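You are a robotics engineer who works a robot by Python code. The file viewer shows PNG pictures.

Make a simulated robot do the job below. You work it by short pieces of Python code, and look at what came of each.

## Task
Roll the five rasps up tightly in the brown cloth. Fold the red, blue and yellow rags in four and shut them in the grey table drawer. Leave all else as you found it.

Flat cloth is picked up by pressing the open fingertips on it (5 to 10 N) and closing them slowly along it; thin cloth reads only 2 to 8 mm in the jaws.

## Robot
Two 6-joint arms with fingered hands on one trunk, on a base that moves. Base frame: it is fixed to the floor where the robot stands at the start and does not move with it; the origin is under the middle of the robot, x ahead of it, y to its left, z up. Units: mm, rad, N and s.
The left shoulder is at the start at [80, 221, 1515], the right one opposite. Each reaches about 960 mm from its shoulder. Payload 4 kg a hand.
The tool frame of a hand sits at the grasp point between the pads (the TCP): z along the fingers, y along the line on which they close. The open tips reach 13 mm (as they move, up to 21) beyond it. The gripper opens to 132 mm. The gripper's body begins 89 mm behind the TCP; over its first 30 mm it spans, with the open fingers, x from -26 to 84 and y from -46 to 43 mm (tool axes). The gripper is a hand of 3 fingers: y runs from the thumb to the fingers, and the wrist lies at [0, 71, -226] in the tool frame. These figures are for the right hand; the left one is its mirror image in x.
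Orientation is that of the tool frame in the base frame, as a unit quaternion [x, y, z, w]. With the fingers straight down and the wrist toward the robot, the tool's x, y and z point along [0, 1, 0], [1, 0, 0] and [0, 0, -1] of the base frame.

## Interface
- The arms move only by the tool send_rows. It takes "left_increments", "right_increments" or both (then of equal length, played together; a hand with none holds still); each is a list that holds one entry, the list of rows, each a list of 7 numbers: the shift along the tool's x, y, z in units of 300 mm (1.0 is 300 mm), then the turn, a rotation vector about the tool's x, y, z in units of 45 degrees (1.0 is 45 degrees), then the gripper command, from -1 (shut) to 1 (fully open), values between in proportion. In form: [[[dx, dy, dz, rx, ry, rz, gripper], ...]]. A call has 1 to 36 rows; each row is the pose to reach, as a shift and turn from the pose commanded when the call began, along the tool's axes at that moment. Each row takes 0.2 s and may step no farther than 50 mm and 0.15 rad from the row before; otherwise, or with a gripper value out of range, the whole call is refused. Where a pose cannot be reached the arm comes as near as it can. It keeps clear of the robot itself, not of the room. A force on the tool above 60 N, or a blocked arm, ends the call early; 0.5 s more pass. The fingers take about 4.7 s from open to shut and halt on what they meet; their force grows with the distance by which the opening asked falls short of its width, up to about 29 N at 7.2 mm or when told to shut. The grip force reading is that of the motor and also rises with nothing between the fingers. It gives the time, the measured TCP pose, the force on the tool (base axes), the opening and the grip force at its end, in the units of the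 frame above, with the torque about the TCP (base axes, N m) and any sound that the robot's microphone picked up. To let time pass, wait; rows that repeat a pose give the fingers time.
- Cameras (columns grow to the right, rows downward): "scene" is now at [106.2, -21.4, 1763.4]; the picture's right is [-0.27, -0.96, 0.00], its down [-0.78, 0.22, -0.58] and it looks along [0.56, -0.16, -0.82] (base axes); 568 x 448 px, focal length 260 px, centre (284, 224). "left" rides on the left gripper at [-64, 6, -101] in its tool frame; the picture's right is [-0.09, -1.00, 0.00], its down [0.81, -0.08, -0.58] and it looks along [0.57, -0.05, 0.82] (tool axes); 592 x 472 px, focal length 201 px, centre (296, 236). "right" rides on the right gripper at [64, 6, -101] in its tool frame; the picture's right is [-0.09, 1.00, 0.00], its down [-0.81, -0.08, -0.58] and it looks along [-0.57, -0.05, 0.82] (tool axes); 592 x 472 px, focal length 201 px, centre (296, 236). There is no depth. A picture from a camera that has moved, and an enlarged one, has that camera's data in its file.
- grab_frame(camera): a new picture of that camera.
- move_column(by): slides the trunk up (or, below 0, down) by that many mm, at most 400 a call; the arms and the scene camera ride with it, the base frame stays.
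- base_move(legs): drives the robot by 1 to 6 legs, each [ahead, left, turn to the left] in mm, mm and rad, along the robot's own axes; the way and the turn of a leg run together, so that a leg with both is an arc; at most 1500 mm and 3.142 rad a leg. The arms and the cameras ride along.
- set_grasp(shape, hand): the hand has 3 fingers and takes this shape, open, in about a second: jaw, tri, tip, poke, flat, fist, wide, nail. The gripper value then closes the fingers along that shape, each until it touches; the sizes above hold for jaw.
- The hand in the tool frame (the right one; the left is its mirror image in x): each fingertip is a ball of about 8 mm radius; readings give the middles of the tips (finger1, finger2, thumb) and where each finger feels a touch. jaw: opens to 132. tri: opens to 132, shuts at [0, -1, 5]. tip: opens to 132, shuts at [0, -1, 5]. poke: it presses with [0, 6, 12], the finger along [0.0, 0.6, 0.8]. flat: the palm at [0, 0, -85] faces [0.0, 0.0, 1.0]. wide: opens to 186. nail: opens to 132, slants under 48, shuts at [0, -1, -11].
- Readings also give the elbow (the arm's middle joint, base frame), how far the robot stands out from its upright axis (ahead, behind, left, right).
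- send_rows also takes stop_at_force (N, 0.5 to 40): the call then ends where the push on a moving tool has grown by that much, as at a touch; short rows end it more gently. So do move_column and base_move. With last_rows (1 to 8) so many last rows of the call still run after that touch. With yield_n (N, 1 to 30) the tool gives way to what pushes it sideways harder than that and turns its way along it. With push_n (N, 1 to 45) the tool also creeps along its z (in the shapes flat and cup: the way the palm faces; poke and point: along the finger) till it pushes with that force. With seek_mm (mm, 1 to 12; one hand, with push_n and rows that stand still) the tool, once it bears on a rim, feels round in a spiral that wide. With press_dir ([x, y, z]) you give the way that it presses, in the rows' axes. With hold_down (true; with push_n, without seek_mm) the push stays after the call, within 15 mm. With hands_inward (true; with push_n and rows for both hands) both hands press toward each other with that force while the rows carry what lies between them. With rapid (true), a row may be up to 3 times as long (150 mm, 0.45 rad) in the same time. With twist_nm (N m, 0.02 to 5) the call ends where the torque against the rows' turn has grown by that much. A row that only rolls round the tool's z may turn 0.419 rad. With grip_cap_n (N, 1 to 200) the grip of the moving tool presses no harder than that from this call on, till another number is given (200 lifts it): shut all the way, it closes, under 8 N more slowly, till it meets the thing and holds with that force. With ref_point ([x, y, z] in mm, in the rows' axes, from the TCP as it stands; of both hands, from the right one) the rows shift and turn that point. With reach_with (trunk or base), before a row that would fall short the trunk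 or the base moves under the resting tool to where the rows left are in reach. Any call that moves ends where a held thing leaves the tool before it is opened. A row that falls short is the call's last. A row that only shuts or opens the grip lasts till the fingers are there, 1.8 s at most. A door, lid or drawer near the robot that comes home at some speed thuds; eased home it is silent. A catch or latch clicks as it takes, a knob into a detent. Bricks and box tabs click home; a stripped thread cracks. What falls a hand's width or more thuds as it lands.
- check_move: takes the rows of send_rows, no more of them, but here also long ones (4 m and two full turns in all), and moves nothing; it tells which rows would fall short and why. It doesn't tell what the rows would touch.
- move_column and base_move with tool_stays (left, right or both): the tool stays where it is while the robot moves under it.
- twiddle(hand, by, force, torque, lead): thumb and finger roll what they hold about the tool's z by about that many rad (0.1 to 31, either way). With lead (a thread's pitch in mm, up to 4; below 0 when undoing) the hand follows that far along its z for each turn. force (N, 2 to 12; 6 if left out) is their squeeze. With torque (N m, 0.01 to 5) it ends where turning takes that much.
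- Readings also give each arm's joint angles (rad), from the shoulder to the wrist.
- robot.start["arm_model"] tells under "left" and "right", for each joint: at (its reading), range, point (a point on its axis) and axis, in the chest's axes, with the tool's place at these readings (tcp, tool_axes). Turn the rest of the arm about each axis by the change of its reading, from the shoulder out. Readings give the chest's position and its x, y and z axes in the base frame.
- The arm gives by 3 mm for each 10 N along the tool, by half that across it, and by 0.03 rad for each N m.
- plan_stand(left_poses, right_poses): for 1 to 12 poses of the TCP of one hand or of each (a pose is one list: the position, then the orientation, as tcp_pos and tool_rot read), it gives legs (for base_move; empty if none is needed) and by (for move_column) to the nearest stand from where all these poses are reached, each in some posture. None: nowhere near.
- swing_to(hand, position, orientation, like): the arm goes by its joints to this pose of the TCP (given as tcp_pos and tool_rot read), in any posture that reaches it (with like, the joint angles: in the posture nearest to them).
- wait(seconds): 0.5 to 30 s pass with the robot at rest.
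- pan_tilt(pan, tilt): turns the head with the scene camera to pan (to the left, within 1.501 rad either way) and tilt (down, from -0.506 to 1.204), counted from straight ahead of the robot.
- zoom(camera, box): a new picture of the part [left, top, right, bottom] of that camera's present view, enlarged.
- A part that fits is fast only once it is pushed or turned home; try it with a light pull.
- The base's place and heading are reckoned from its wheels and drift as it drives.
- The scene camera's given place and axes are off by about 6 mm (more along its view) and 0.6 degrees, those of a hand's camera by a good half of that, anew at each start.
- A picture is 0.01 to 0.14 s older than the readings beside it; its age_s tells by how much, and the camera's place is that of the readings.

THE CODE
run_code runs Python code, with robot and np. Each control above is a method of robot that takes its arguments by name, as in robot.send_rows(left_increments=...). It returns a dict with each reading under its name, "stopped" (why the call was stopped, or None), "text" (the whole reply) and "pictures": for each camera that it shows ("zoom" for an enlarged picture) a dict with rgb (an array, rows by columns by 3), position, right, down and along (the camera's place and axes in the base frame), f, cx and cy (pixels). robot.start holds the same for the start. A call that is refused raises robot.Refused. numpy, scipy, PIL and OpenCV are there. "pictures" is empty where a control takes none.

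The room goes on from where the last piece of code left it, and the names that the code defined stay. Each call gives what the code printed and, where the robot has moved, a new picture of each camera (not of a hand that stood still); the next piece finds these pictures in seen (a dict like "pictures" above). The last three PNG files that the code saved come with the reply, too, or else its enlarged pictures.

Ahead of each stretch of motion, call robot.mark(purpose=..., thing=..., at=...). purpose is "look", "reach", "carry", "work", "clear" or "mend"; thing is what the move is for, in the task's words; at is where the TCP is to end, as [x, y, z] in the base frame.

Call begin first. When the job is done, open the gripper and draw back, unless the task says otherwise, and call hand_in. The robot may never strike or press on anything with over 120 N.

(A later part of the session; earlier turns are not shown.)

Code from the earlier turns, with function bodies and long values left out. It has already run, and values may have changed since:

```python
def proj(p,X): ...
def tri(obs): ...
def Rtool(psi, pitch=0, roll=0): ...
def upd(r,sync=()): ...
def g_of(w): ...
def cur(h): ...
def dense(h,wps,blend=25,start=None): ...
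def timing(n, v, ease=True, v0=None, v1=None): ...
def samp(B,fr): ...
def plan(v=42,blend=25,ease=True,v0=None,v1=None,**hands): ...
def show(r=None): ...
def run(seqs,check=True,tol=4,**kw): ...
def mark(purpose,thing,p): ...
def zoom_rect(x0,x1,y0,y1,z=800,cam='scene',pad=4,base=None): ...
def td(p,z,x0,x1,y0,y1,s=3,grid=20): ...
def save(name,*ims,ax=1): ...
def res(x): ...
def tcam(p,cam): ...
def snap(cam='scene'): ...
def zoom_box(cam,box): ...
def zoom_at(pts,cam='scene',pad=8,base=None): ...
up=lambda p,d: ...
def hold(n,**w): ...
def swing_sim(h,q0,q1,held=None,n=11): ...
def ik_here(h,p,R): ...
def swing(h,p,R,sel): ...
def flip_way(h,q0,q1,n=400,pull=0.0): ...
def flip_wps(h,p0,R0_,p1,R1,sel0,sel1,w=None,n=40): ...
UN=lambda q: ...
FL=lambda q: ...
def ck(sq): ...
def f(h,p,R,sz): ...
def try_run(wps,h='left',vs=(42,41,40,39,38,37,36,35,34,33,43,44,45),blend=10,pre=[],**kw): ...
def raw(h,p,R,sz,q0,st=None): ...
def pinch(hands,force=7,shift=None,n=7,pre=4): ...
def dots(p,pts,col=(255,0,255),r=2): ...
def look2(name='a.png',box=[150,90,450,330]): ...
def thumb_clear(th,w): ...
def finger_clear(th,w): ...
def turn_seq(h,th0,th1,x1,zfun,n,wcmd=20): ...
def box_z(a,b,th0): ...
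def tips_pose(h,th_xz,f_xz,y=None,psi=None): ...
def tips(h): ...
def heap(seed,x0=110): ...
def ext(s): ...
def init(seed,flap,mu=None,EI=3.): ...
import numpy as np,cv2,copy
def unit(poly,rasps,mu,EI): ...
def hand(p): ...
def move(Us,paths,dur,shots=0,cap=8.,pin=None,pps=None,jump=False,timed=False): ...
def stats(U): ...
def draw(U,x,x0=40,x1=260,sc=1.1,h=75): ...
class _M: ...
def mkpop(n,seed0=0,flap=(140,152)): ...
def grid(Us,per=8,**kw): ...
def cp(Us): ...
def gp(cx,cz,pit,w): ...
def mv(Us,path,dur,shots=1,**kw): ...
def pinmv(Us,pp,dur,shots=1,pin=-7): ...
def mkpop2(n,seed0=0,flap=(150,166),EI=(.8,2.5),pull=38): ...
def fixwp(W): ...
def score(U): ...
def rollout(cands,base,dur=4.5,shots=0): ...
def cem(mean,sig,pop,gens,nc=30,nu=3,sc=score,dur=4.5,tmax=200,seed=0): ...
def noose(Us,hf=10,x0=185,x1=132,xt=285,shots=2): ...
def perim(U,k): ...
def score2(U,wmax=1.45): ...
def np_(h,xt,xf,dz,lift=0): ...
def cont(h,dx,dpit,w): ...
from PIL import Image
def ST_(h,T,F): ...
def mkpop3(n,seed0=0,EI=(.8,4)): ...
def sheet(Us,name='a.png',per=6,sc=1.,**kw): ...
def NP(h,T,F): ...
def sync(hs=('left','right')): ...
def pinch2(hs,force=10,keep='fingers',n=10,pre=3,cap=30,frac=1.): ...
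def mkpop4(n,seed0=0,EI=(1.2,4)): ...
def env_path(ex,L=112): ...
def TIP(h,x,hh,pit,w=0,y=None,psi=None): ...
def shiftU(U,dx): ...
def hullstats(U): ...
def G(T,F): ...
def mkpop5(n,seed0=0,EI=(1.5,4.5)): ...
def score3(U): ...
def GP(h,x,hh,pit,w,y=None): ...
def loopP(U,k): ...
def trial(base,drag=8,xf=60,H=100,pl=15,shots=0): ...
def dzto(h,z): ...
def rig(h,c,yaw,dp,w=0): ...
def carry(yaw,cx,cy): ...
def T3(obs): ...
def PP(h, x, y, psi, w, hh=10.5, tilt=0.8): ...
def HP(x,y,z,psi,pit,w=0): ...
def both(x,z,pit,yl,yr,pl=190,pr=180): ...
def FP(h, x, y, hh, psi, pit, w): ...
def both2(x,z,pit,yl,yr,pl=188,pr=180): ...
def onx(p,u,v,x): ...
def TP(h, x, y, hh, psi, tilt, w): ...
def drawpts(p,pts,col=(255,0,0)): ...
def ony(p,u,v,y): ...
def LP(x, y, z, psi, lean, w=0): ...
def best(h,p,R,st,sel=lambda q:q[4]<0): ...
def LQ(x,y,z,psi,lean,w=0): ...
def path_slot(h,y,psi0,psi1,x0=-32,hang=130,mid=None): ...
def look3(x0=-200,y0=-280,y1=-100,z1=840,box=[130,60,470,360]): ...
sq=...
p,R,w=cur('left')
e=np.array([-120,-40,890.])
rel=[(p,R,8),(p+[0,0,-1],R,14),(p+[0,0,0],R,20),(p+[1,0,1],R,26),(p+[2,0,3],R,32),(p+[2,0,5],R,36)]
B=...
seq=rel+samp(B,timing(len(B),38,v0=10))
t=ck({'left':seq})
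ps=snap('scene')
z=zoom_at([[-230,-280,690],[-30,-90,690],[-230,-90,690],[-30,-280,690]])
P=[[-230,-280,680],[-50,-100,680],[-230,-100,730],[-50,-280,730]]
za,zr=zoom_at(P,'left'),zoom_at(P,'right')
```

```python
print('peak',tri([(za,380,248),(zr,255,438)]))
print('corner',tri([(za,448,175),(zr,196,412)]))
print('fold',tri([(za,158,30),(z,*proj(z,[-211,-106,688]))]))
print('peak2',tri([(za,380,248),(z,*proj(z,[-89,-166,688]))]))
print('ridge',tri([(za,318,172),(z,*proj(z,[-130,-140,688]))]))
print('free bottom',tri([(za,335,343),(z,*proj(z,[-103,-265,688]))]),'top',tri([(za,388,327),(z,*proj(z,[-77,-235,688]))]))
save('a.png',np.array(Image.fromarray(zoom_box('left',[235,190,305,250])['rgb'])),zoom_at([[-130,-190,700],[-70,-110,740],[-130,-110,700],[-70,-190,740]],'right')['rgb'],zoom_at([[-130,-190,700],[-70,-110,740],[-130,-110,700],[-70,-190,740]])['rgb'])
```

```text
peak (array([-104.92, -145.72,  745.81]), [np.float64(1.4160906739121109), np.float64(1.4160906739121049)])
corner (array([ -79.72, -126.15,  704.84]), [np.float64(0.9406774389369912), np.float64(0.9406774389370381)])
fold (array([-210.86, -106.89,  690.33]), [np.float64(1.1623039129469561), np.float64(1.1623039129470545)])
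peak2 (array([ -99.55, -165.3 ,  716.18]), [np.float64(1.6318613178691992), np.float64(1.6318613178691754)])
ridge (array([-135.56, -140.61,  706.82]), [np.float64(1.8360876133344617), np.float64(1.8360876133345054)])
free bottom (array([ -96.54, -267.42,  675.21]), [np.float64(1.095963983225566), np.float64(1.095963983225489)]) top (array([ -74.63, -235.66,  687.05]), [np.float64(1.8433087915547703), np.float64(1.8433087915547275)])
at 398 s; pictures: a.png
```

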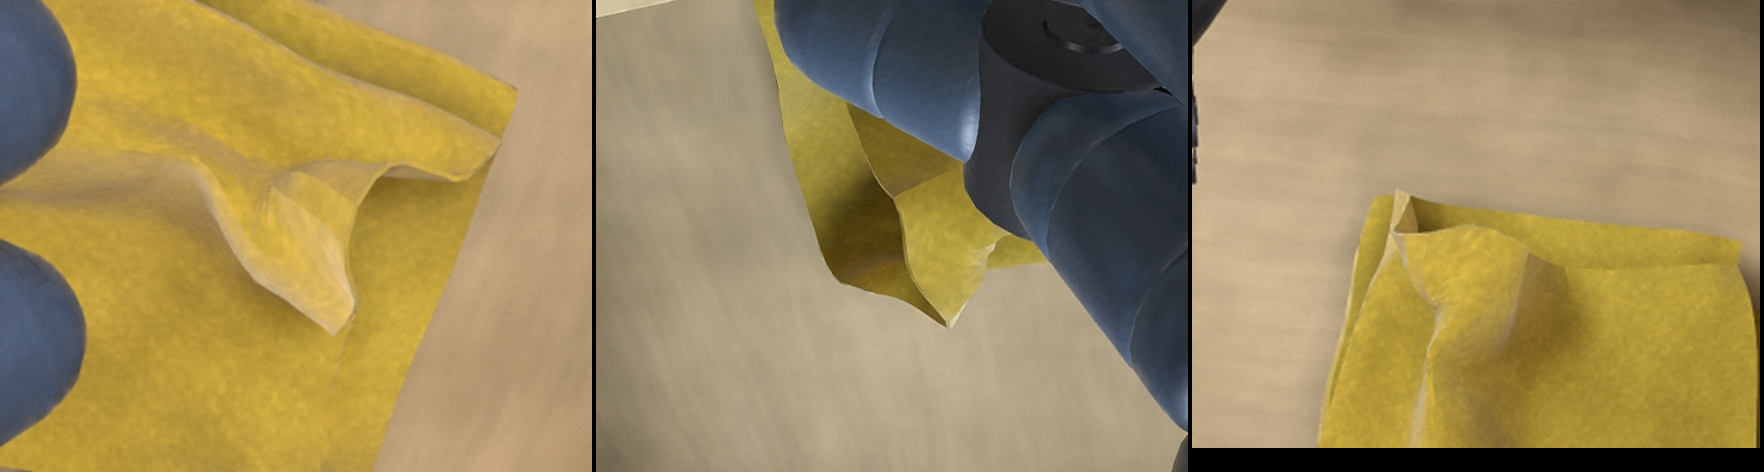

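```python
print(tri([(za,448,175),(z,*proj(z,[-76,-123,688]))]), tri([(za,448,175),(zr,255,438)]),tri([(zr,255,438),(z,*proj(z,[-76,-123,688]))]))
print(tri([(za,395,170),(zr,255,438)]),tri([(zr,255,438),(z,*proj(z,[-91,-125,688]))]),tri([(za,395,170),(z,*proj(z,[-91,-125,688]))]))
print(tri([(za,380,248),(zr,227,365)]),tri([(zr,227,365),(z,*proj(z,[-89,-166,688]))]))
```

```text
(array([ -81.61, -123.93,  706.42]), [np.float64(2.577103324062467), np.float64(2.5771033240624686)]) (array([ -95.33, -117.33,  723.37]), [np.float64(11.879555522663392), np.float64(11.879555522663368)]) (array([-101.62, -125.4 ,  731.4 ]), [np.float64(6.016469219863828), np.float64(6.016469219863844)])
(array([-105.97, -121.16,  723.45]), [np.float64(0.9090010311276167), np.float64(0.9090010311276324)]) (array([-107.15, -124.94,  726.4 ]), [np.float64(0.4190671667969776), np.float64(0.41906716679692146)]) (array([-103.7 , -124.94,  716.72]), [np.float64(0.2940524484531045), np.float64(0.2940524484531262)])
(array([ -99.34, -165.96,  716.7 ]), [np.float64(1.202841383912902), np.float64(1.202841383912892)]) (array([-100.62, -164.75,  715.02]), [np.float64(0.10864590477950936), np.float64(0.10864590477948312)])
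at 398 s; pictures: none, as the robot has not moved
```

```python
def rag_mask(im,kind):
    f=im.astype(float);r,g,b=f[...,0],f[...,1],f[...,2]
    if kind=='red':m=(r>1.35*g)&(r>1.35*b)&(g<1.25*b+8)&(r>50)
    elif kind=='yellow':m=(r>1.9*b)&(g>1.6*b)&(r>90)
    else:m=(b>1.3*r)&(b>100)
    m=m.astype(np.uint8)
    m=cv2.morphologyEx(m,cv2.MORPH_CLOSE,np.ones((31 if kind=='blue' else 7,)*2,np.uint8));m=cv2.morphologyEx(m,cv2.MORPH_OPEN,np.ones((5,5),np.uint8))
    n,l,st,_=cv2.connectedComponentsWithStats(m);return l==(1+np.argmax(st[1:,4]))
def rag_fit(p,kind,x0,x1,y0,y1,z=803.5,s=2,name='a.png'):
    im=td(p,z,x0,x1,y0,y1,s=s,grid=0);m=rag_mask(im,kind);i,j=np.nonzero(m);X=np.c_[x1-(i+.5)/s,y1-(j+.5)/s]
    C=[X[np.argmax(X@d)] for d in([1,1],[1,-1],[-1,-1],[-1,1])]
    g=td(p,z,x0,x1,y0,y1,s=s,grid=20).copy()
    for c in C:cv2.circle(g,(int((y1-c[1])*s),int((x1-c[0])*s)),4,(0,255,0),-1)
    if name:save(name,g)
    C=np.array(C);a=(C[0]+C[3]-C[1]-C[2]);b=(C[0]+C[1]-C[2]-C[3])
    print('corners FL FR NR NL',np.round(C).tolist(),'centroid',np.round(X.mean(0),1),'area',round(len(X)/s/s),'size',np.round([np.linalg.norm(b)/2,np.linalg.norm(a)/2]),'rot',round(np.degrees(np.arctan2(-a[0],a[1])),1),round(np.degrees(np.arctan2(b[1],b[0])),1))
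    return C,X
z=zoom_rect(-10,320,110,450,800,base=ps);C,X=rag_fit(z,'red',-10,320,110,450)
st=(-568,-136,1323,0)
for psi in(195,200,205,210):print(psi,best('left',*PP('left',152,205,psi,100)[:2],st),best('left',*PP('left',158,-100,psi+3,100)[:2],st))
for psi in(182,184,186):print(psi,best('left',*PP('left',158,52,psi,50)[:2],st),best('left',*PP('left',215,60,psi,0,hh=150)[:2],st),best('right',*PP('right',158,-102,psi,50)[:2],st),best('right',*PP('right',215,-94,psi,0,hh=140)[:2],st))
```

```text
corners FL FR NR NL [[282.0, 421.0], [285.0, 148.0], [13.0, 143.0], [5.0, 417.0]] centroid [149.4 278.2] area 74616 size [275. 274.] rot 1.2 1.0
195 None ([-0.34, 0.72, 0.89, -0.45, -1.08, -2.38], 0.62)
200 ([0.17, 0.6, 1.11, -0.14, -1.03, -2.93], 0.07) ([-0.35, 0.74, 0.86, -0.5, -1.12, -2.28], 0.72)
205 ([0.16, 0.6, 1.1, -0.2, -1.05, -2.82], 0.18) ([-0.35, 0.75, 0.83, -0.54, -1.15, -2.18], 0.79)
210 ([0.15, 0.61, 1.09, -0.27, -1.06, -2.71], 0.29) ([-0.36, 0.78, 0.79, -0.58, -1.18, -2.09], 0.75)
182 None None ([-0.41, 0.78, 0.78, -0.29, -0.93, -2.67], 0.33) ([-0.39, 1.05, 0.64, -0.25, -1.05, -2.73], 0.27)
184 ([-0.07, 0.58, 1.13, -0.1, -1.04, -2.99], 0.02) None ([-0.41, 0.78, 0.79, -0.26, -0.93, -2.72], 0.29) ([-0.38, 1.05, 0.65, -0.23, -1.04, -2.78], 0.22)
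186 ([-0.07, 0.58, 1.13, -0.13, -1.04, -2.94], 0.06) ([-0.05, 0.84, 1.08, -0.1, -1.24, -2.99], 0.01) ([-0.4, 0.77, 0.79, -0.23, -0.92, -2.76], 0.24) ([-0.38, 1.04, 0.65, -0.2, -1.04, -2.82], 0.18)
at 398 s; pictures: a.png
```

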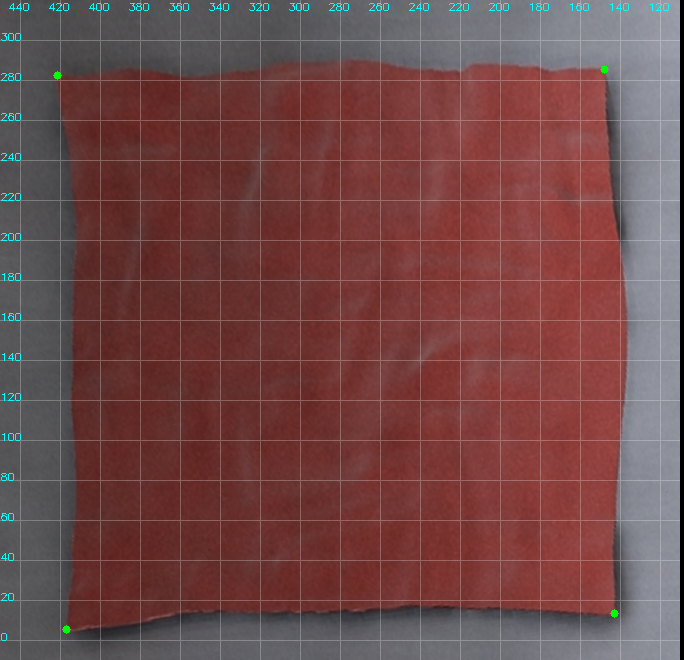

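```python
p,R,w=PP('left',152,205,202,100,hh=10.5)
mark('reach','red rag',p)
sq=plan(left=[(p+[-50,-45,62],R,100),(p+[-2,-2,16],R,100),(p,R,w)],v=44,v1=5)
r=run(sq);show(r);print(tips('left'))
pe,Re,_=PP('left',169,-94.5,207,100,hh=10.5)
mark('carry','red rag',pe)
B=dense('left',[(pe,Re,100)],0)
seq=[(p,R,w)]*3+samp(B,timing(len(B),19,v0=4,v1=3))
r=run({'left':seq},push_n=7);sync(['left']);show(r);print(tips('left'))
ps=snap('scene');z=zoom_rect(-10,340,-220,180,800,base=ps);save('a.png',td(z,803.5,-10,340,-220,180,s=2,grid=20))
```

```text
left: rows 12 err 0.0 margins [1.45 1.11 0.35 2.42 0.47 0.11] maxdq 0.16 elbowz 947 qend [ 0.16  0.6   1.11 -0.16 -1.04 -2.89]
left: p [151.4 206.3 815.3] z [-0.02 -0.01 -1.  ] psi -157.9 w 101.0 gf 0.1 F [-0.7 -0.6  3.2] dcmd [-0.2  1.5 -1.3]
right: p [ -72.4 -366.6  902.2] z [ 0.09  0.   -1.  ] psi 168.2 w 48.1 gf 0.0 F [1.1 0.6 0.5] dcmd [-2.4  3.4  2.2]
t 400.3 stopped None
   | left joints allow a turn about the tool's z of: [0.0, -1.396]
   | stops so far: 1
[[ 93.  195.8 811.2]
 [102.4 173.8 810.2]
 [206.2 228.7 808.8]]
  left: rows 23 err 0.0 margins [1.52 1.38 0.75 2.33 0.88 0.11] maxdq 0.05 elbowz 1032 qend [-0.34  0.78  0.78 -0.54 -1.11 -2.2 ]
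left: p [169.1 -93.7 814.1] z [-0.01 -0.   -1.  ] psi -153.2 w 98.8 gf 0.1 F [0.2 1.5 6.5] dcmd [0.  0.2 2. ]
right: p [ -72.3 -367.2  902.1] z [ 0.09  0.   -1.  ] psi 168.2 w 48.1 gf 0.0 F [1.2 0.4 0.3] dcmd [-2.3  2.8  2.1]
t 405.3 stopped None
   | left joints allow a turn about the tool's z of: [0.524, -0.524]
   | stops so far: 1
[[ 111.8 -109.   809.4]
 [ 122.3 -130.6  810.5]
 [ 221.6  -67.   809. ]]
at 405 s; pictures: scene, left, a.png
```

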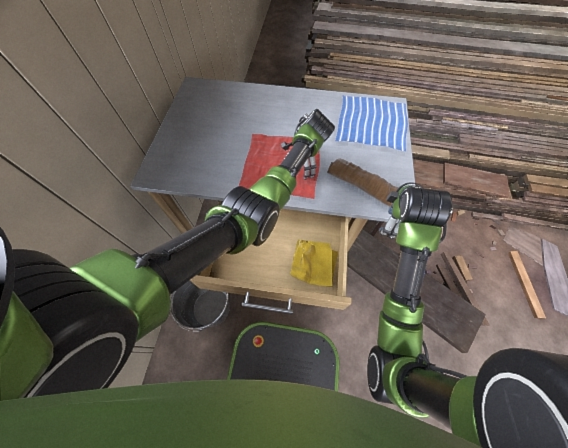

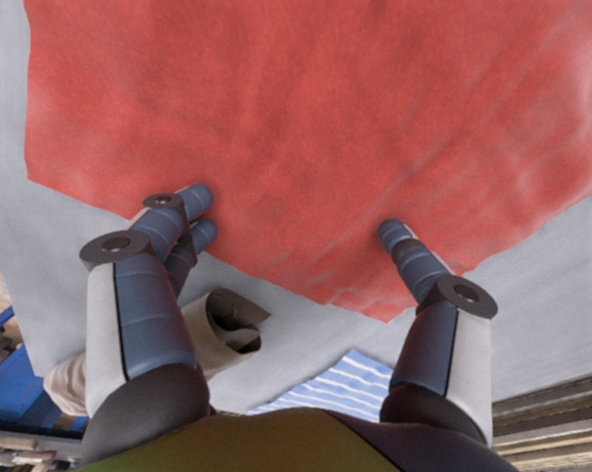

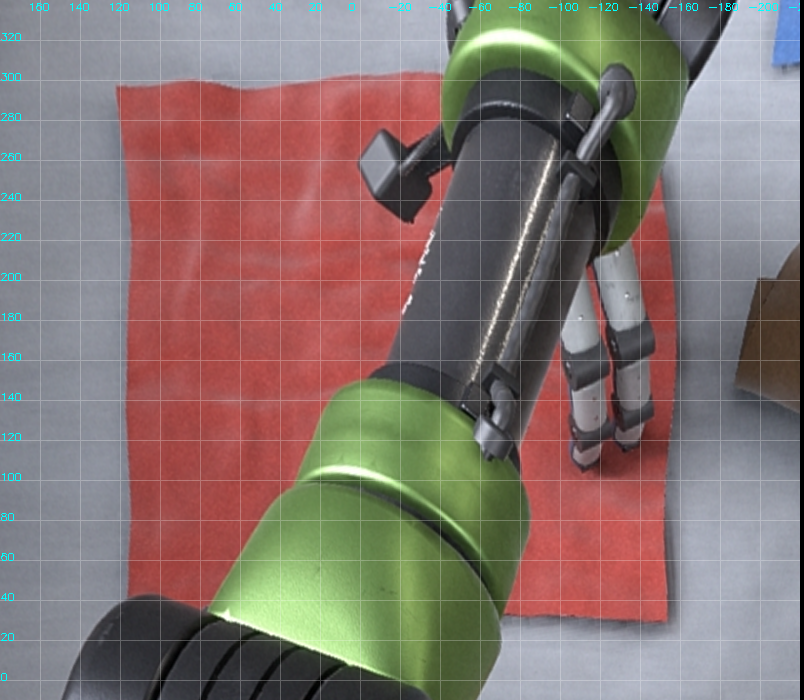

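```python
pl=snap('left');pr=snap('right')
save('a.png',td(pl,803.5,-10,340,-220,180,s=2,grid=20),td(pr,803.5,-10,340,-220,180,s=2,grid=20))
```

```text
at 405 s; pictures: a.png
```

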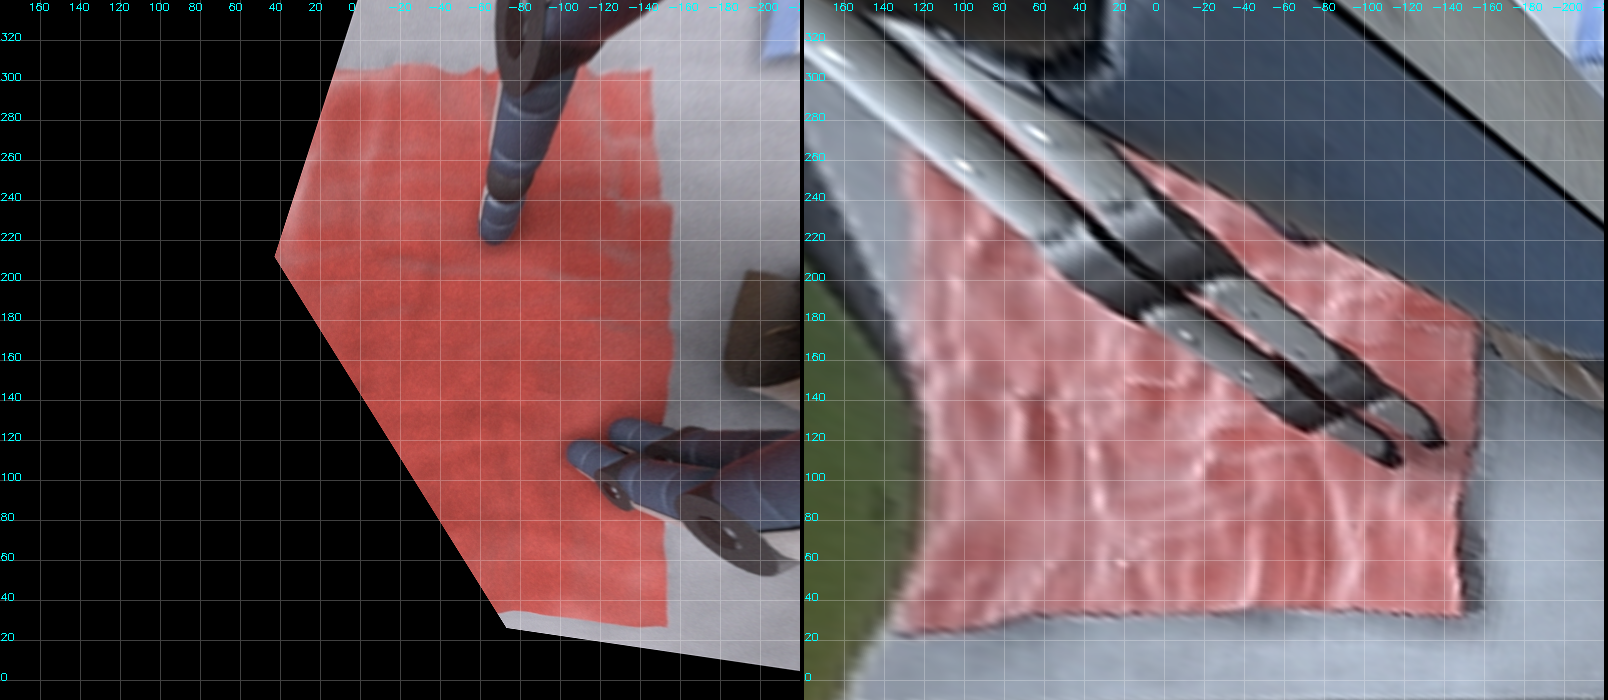

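```python
pL,RL,_=PP('left',163,59,186,52,hh=13);pR,RR,_=PP('right',167.5,-93,181,52,hh=13)
p,R,w=cur('left')
mark('reach','red rag',pL)
sq=plan(left=[(up(p,34),R,96),(pL+[0,-25,45],RL,56),(pL+[0,0,18],RL,52),(pL,RL,52)],right=[([40,-250,900],Rtool(175),52),(pR+[-6,-22,50],RR,52),(pR+[0,0,18],RR,52),(pR,RR,52)],v=40,v1=5,blend=18)
t=ck(sq);print(t,[round(float(np.linalg.norm(a[0]-b[0]))) for a,b in zip(sq['left'],sq['right'])])
if 'every row' in t:
    r=run(sq);show(r);print(tips('left'),tips('right'))
ps=snap('scene');pl=snap('left');pr=snap('right');z=zoom_rect(-10,340,-220,180,800,base=ps)
save('a.png',td(z,803.5,-10,340,-180,140,s=1.8,grid=20),td(pl,803.5,-10,340,-180,140,s=1.8,grid=20),td(pr,803.5,-10,340,-180,140,s=1.8,grid=20))
```

```text
every row is in reach [360, 332, 300, 277, 256, 236, 217, 201, 186, 172, 161, 155, 152, 152]
  left: rows 14 err 0.0 margins [1.53 1.39 0.76 2.33 0.82 0.04] maxdq 0.10 elbowz 1034 qend [-0.06  0.59  1.12 -0.12 -1.04 -2.96]
  right: rows 14 err 0.1 margins [1.45 1.16 0.37 2.54 0.55 0.06] maxdq 0.19 elbowz 949 qend [-0.42  0.83  0.69 -0.32 -0.91 -2.62]
left: p [161.1  59.2 817. ] z [-0.02 -0.01 -1.  ] psi -173.7 w 52.0 gf 0.0 F [-0.2 -0.4  0.5] dcmd [-1.5  0.3 -2.1]
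right: p [165.4 -88.1 821.3] z [-0.02  0.   -1.  ] psi -178.8 w 50.9 gf 0.0 F [1.1 0.  0.8] dcmd [-1.7  5.   2.2]
t 409.0 stopped None
   | left joints allow a turn about the tool's z of: [0.0, -1.396]
   | right joints allow a turn about the tool's z of: [0.524, -0.175]
   | stops so far: 1
[[126.   67.2 813.1]
 [128.9  44.  812.9]
 [195.7  63.8 812.8]] [[ 131.2 -101.   816.3]
 [ 132.   -76.5  816.9]
 [ 200.3  -87.3  817.3]]
at 409 s; pictures: scene, right, left, a.png
```

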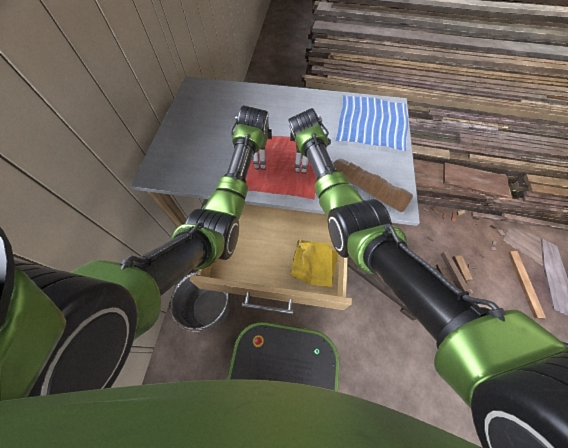

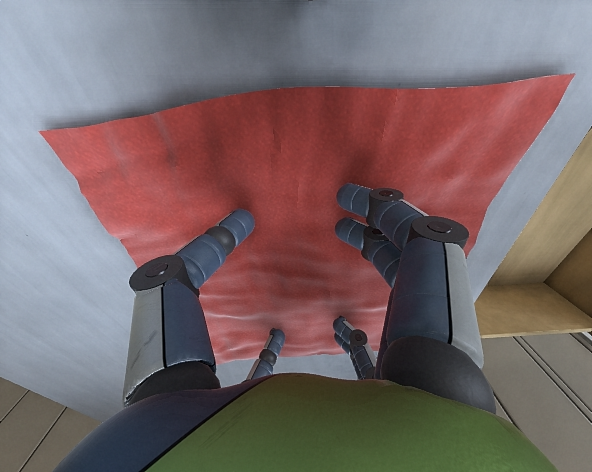

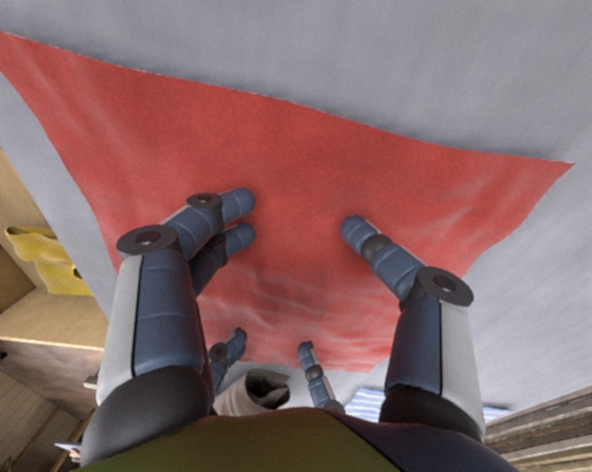

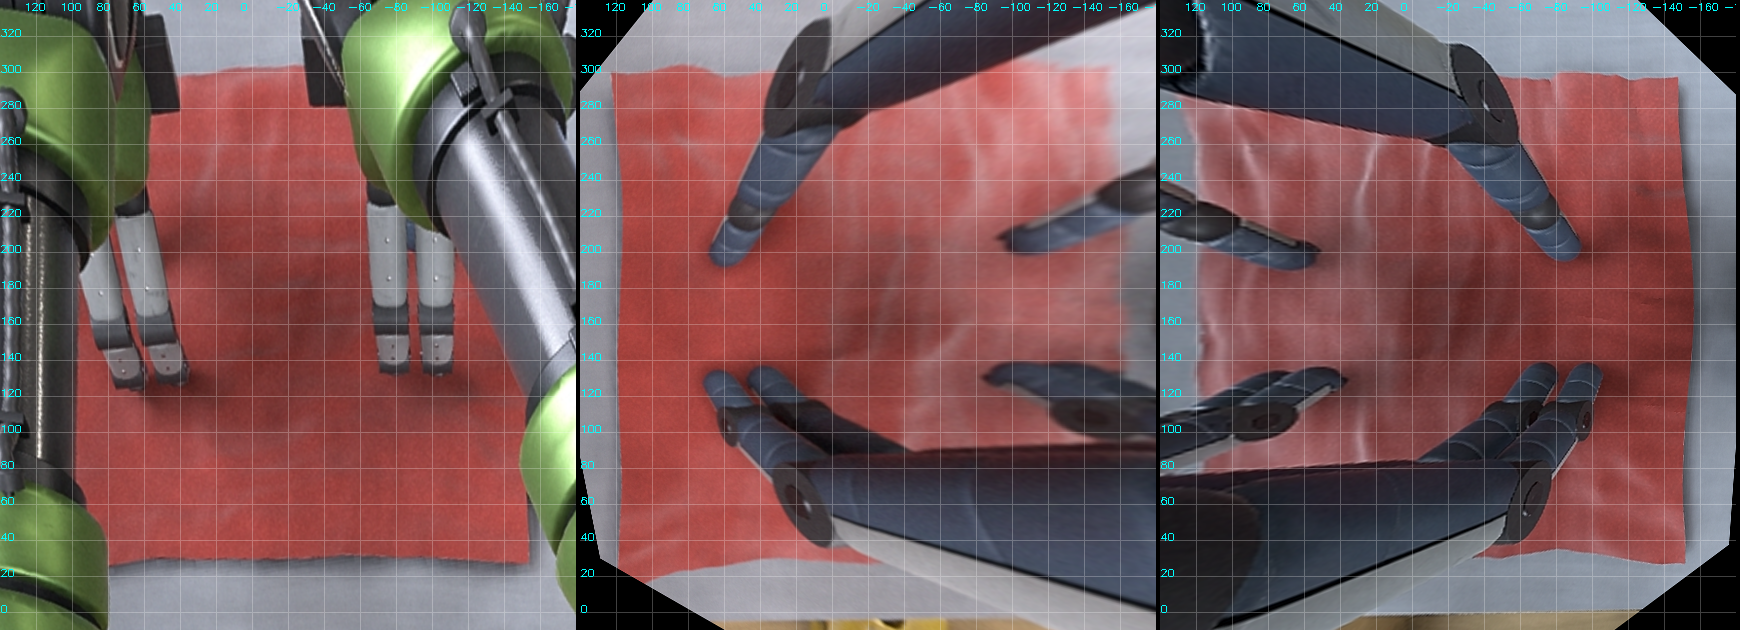

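```python
upd(robot.check_move(left_increments=[[[0,0,0,0,0,0,g_of(52)]]]) if False else {}, ())
sync(['right'])
mark('work','red rag',PP('left',163.5,59,186,0,hh=9)[0])
tl=PP('left',164.5,59,186,52,hh=11.5);tr=PP('right',166,-90,181,52,hh=10)
def pinch3(T,force=10,n=11,pre=4):
    sq={}
    for h,(p,R,w) in T.items():
        p0=cur(h)[0]
        sq[h]=[((p0+p)/2,R,w)]+[(p,R,w)]*(pre-1)+[(p,R,w*(1-k/n)) for k in range(1,n+1)]+[(p,R,0)]*2
    r=run(sq,check=False,push_n=force,grip_cap_n=30);sync(tuple(T));show(r);return r
r=pinch3({'left':tl,'right':tr});print(tips('left'),tips('right'))
look2('a.png',[90,40,510,380])
```

```text
left: p [162.9  57.5 811.7] z [-0.02 -0.01 -1.  ] psi -173.7 w 12.6 gf 29.2 F [-2.3 -2.6 10.3] dcmd [-0.3 -0.4  3.1]
right: p [165.5 -89.5 811.2] z [-0.01  0.   -1.  ] psi -179.3 w 12.2 gf 29.1 F [0.5 1.3 9.7] dcmd [0.1 0.2 2.9]
t 415.7 stopped None
   | left_mean force: [-0.72, -1.4, 9.24]
   | right_mean force: [0.54, 1.37, 9.49]
   | left joints allow a turn about the tool's z of: [0.0, -1.396]
   | right joints allow a turn about the tool's z of: [0.349, -0.175]
   | stops so far: 1
[[152.5  67.9 810.4]
 [155.8  44.2 810.6]
 [169.   58.1 812.6]] [[ 158.8 -101.4  809.7]
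 [ 156.8  -77.6  810.1]
 [ 173.4  -89.2  810.3]]
at 416 s; pictures: scene, right, left, a.png
```

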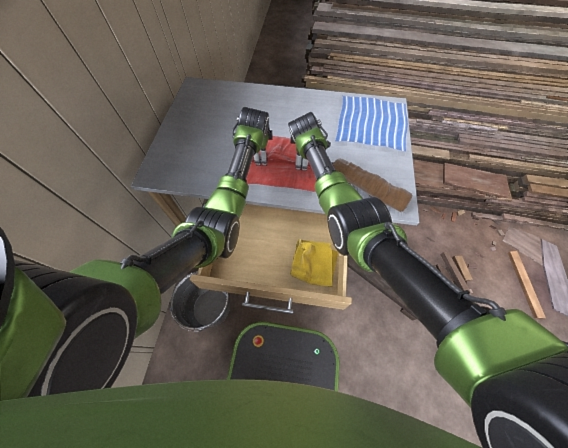

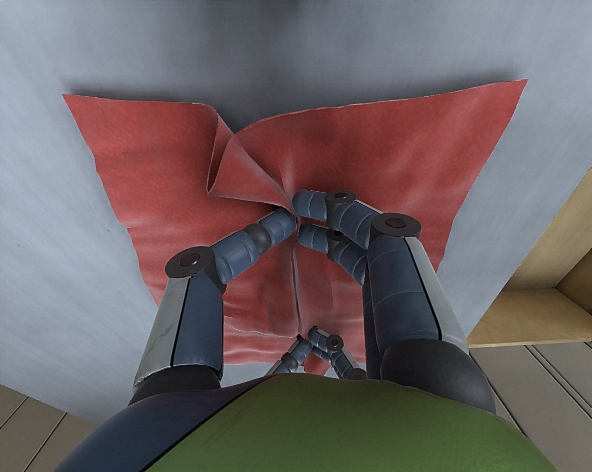

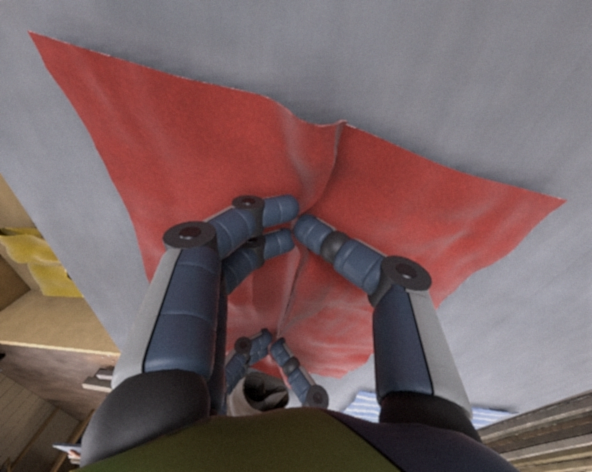

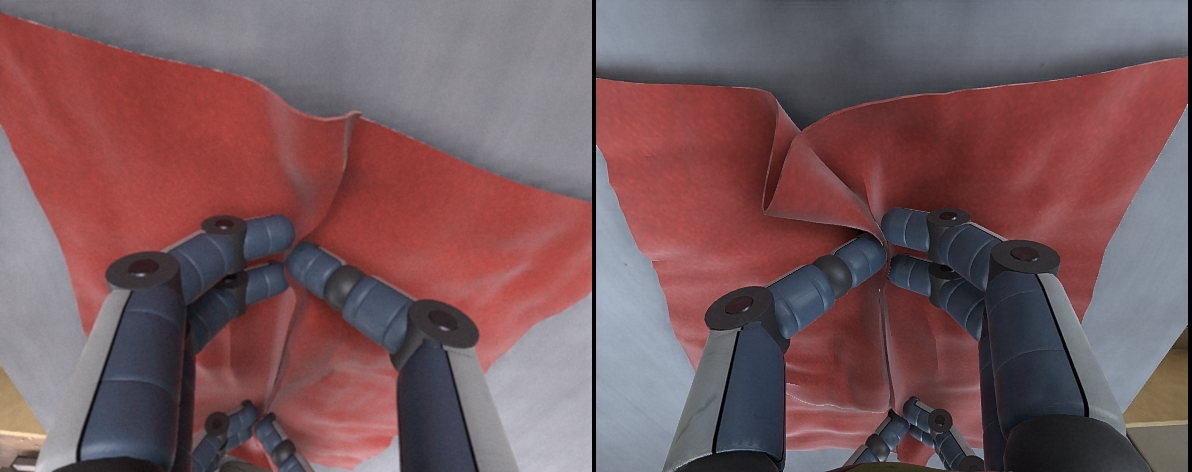

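```python
(pL,RL,_),(pR,RR,_)=cur('left'),cur('right')
mark('work','red rag',[200,62,928])
sq=plan(left=[([163,58,830],Rtool(186),0),([170,60,890],Rtool(187),0),([200,63,928],Rtool(187,-3),0)],right=[([165.5,-89.5,830],Rtool(181),0),([171,-89,890],Rtool(181),0),([200,-87,928],Rtool(181,-3),0)],v=22,v0=5)
t=ck(sq);print(t)
if 'every row' in t:
    r=run(sq);show(r)
za,zr=look2('a.png',[130,40,470,380])
```

```text
every row is in reach
  left: rows 9 err 0.0 margins [1.81 1.45 1.06 2.74 0.81 0.03] maxdq 0.05 elbowz 1034 qend [-0.05  0.72  1.21 -0.12 -1.19 -2.97]
  right: rows 9 err 0.0 margins [1.44 1.25 0.64 2.53 0.92 0.31] maxdq 0.06 elbowz 1094 qend [-0.41  0.91  0.85 -0.31 -1.07 -2.69]
left: p [199.3  62.3 925.5] z [ 0.05  0.   -1.  ] psi -173.2 w 11.3 gf 29.1 F [-0.2 -3.   0.5] dcmd [-0.7 -0.7 -2.5]
right: p [200.  -85.5 926.3] z [ 0.04 -0.   -1.  ] psi -178.6 w 11.9 gf 29.0 F [1.  3.9 0.9] dcmd [-0.   1.5 -1.7]
t 418.1 stopped None
   | left joints allow a turn about the tool's z of: [0.0, -1.571]
   | right joints allow a turn about the tool's z of: [0.698, -0.175]
   | stops so far: 1
at 419 s; pictures: scene, right, left, a.png
```

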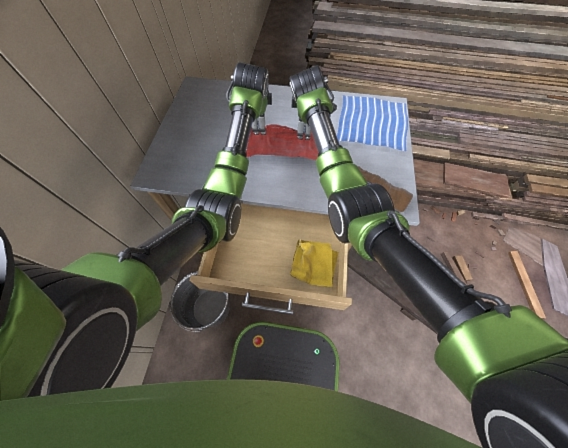

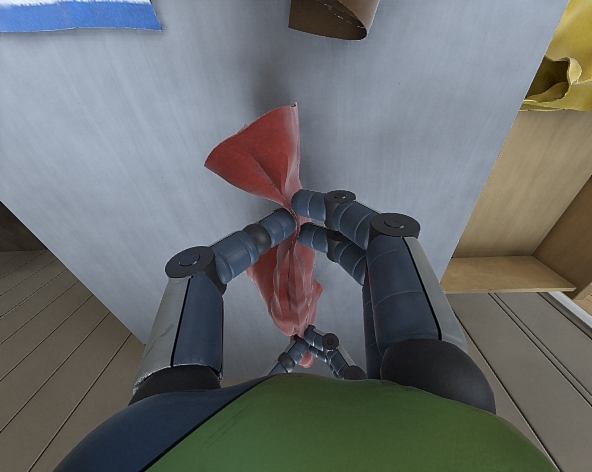

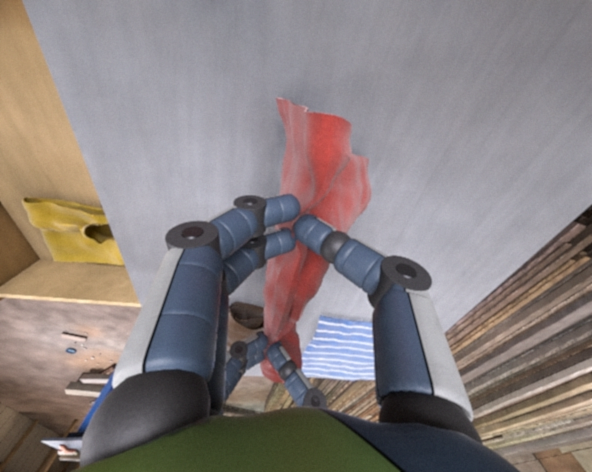

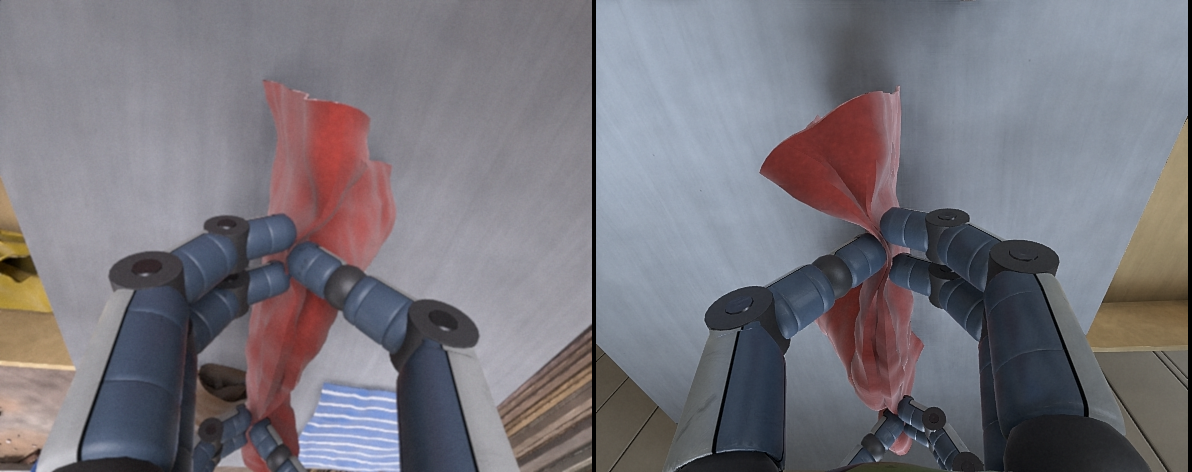

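```python
ps=snap('scene');z=zoom_at([[190,-160,800],[190,130,800],[200,-160,960],[200,130,960]],base=ps);save('a.png',np.array(Image.fromarray(z['rgb']).resize((1136,896),Image.BICUBIC)))
```

```text
at 420 s; pictures: a.png
```

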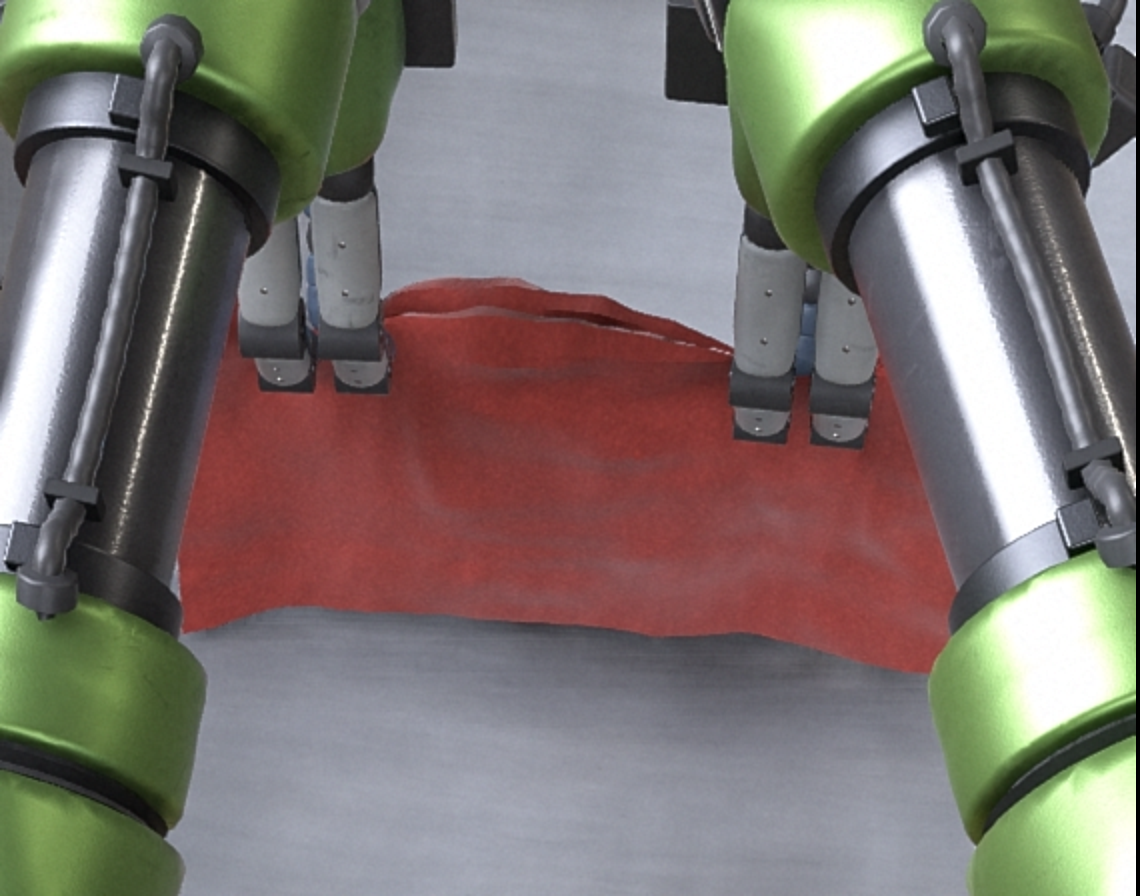

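```python
mark('work','red rag',[66,63,822])
def layw(y,psi0,psi1):
    return [([204,y,913],Rtool(psi0,-8),0),([176,y,899],Rtool(psi0,-16),0),([88,y,828],Rtool(psi1,-34),0),([66,y,822],Rtool(psi1,-36),0)]
sq=plan(left=layw(63,186,184),right=layw(-86,181,180),v=19,blend=10,v0=8,v1=5)
t=ck(sq);print(t)
if 'every row' in t:
    r=run(sq);show(r)
za,zr=look2('a.png',[130,40,470,380])
ps=snap('scene');z=zoom_rect(0,260,-200,170,800,base=ps);save('b.png',td(z,804,0,260,-200,170,s=3,grid=20))
```

```text
every row is in reach
  left: rows 14 err 0.0 margins [1.79 1.11 0.79 2.58 0.84 0.03] maxdq 0.09 elbowz 947 qend [-0.08 -0.05  1.78 -0.28 -0.42 -2.81]
  right: rows 14 err 0.0 margins [1.23 1.29 0.86 1.8  0.95 0.32] maxdq 0.11 elbowz 962 qend [-0.64  0.19  1.5  -1.06 -0.73 -2.04]
left: p [ 64.9  63.1 820.1] z [ 0.58  0.   -0.81] psi -175.4 w 11.3 gf 29.2 F [-1.3 -4.   1.6] dcmd [-1.1  0.1 -1.9]
right: p [ 65.3 -85.8 822. ] z [ 0.58  0.01 -0.81] psi -179.7 w 11.5 gf 28.8 F [0.5 6.  1.6] dcmd [-0.7  0.2  0. ]
t 423.1 stopped None
   | left joints allow a turn about the tool's z of: [0.0, -5.934]
   | right joints allow a turn about the tool's z of: [5.585, -0.524]
   | stops so far: 1
at 423 s; pictures: scene, right, left, a.png, b.png
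```

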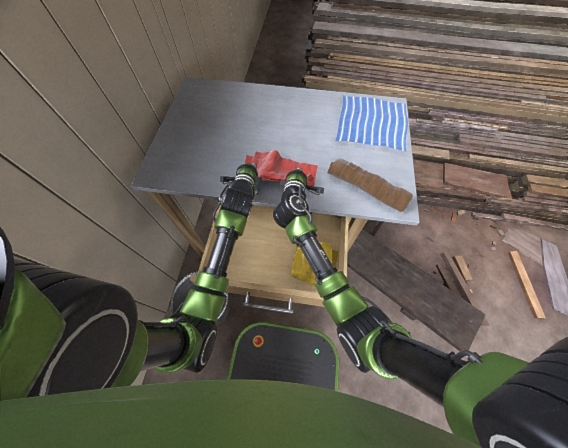

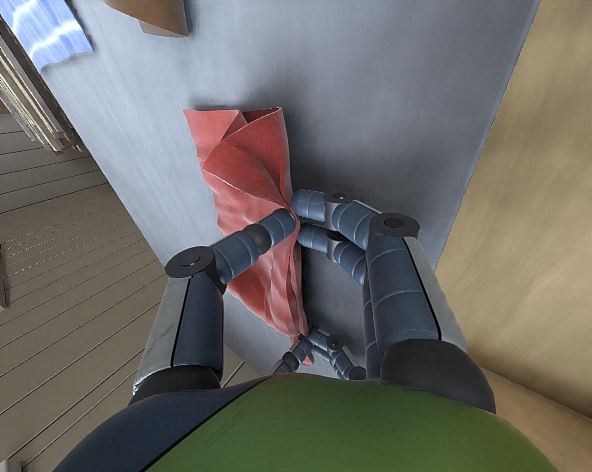

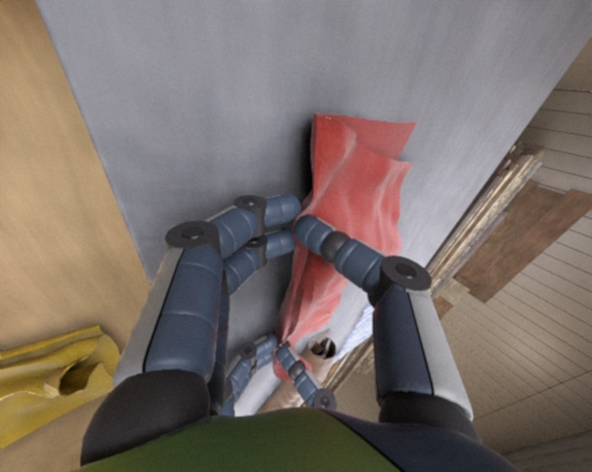

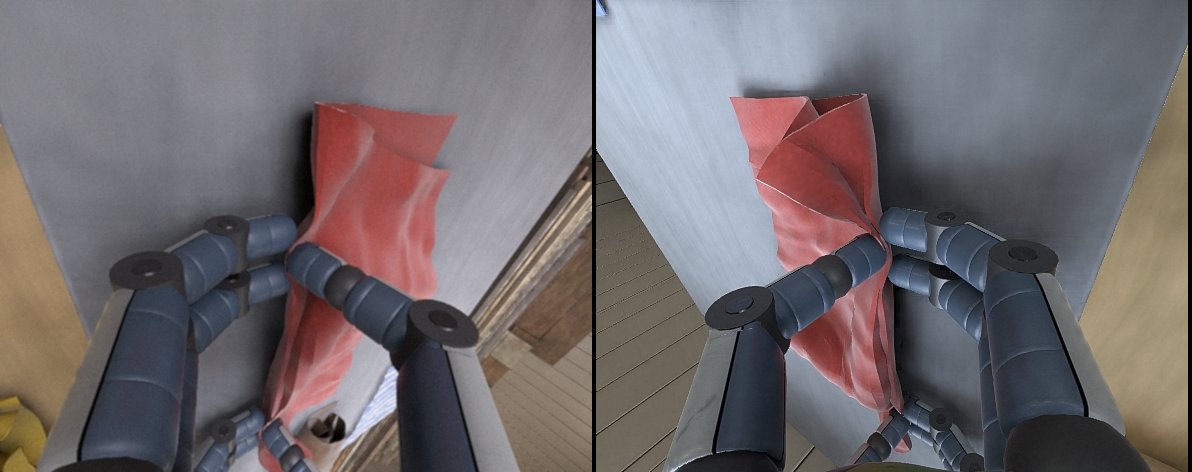

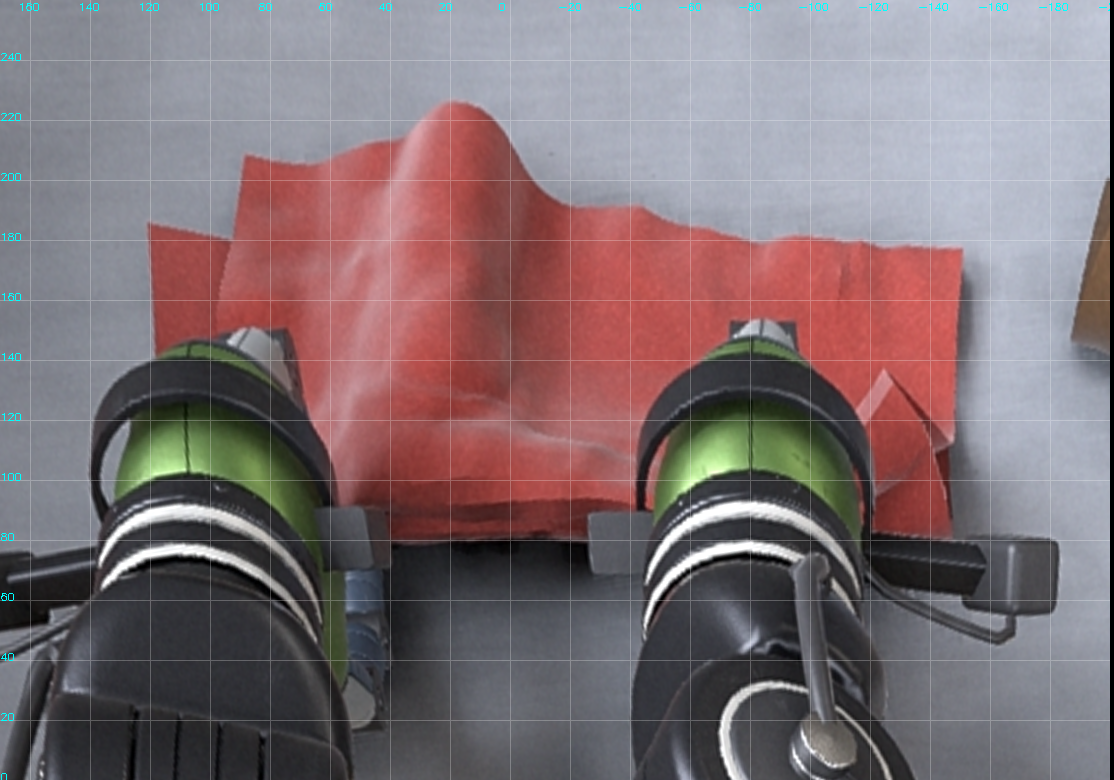

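```python
mark('clear','red rag',[10,63,876])
def release2(hs,back=58,rise=44):
    sq={}
    for h in hs:
        p,R,w=cur(h)
        W=[(p+[0,0,2],R,10),(p+[0,0,3],R,15),(p+[-1,0,5],R,20),(p+[-1,0,7],R,26),(p+[-2,0,9],R,32),(p+[-3,0,10],R,34)]
        q=W[-1][0];B=dense(h,[(q+[-28,0,14],R,36),(q+[-back,0,rise],R,40)],12,start=W[-1]);sq[h]=W+samp(B,timing(len(B),24))
    r=run(sq);show(r);return r
r=release2(['left','right'])
ps=snap('scene');z=zoom_rect(0,260,-200,170,800,base=ps);save('b.png',td(z,804,0,260,-200,170,s=3,grid=20))
za,zr=look2('a.png',[130,60,470,380])
```

```text
left: rows 12 err 0.0 margins [1.78 0.97 0.5  2.58 1.43 0.13] maxdq 0.07 elbowz 946 qend [-0.09 -0.18  2.07 -0.24 -0.57 -2.87]
  right: rows 12 err 0.1 margins [1.14 1.23 0.78 1.81 1.1  0.81] maxdq 0.07 elbowz 953 qend [-0.73  0.08  1.79 -0.97 -0.9  -2.19]
left: p [  3.9  63.2 873.7] z [ 0.58  0.01 -0.81] psi -175.3 w 37.3 gf 0.0 F [-1.2  1.   1.3] dcmd [-1.1  0.2 -2.3]
right: p [  4.4 -87.3 874.5] z [ 0.58  0.   -0.81] psi -179.7 w 38.5 gf 0.1 F [0.7 2.1 1.5] dcmd [-0.6 -1.3 -1.5]
t 427.1 stopped None
   | left joints allow a turn about the tool's z of: [0.0, -2.269]
   | right joints allow a turn about the tool's z of: [1.745, -0.524]
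   | stops so far: 1
at 427 s; pictures: scene, right, left, b.png, a.png
```

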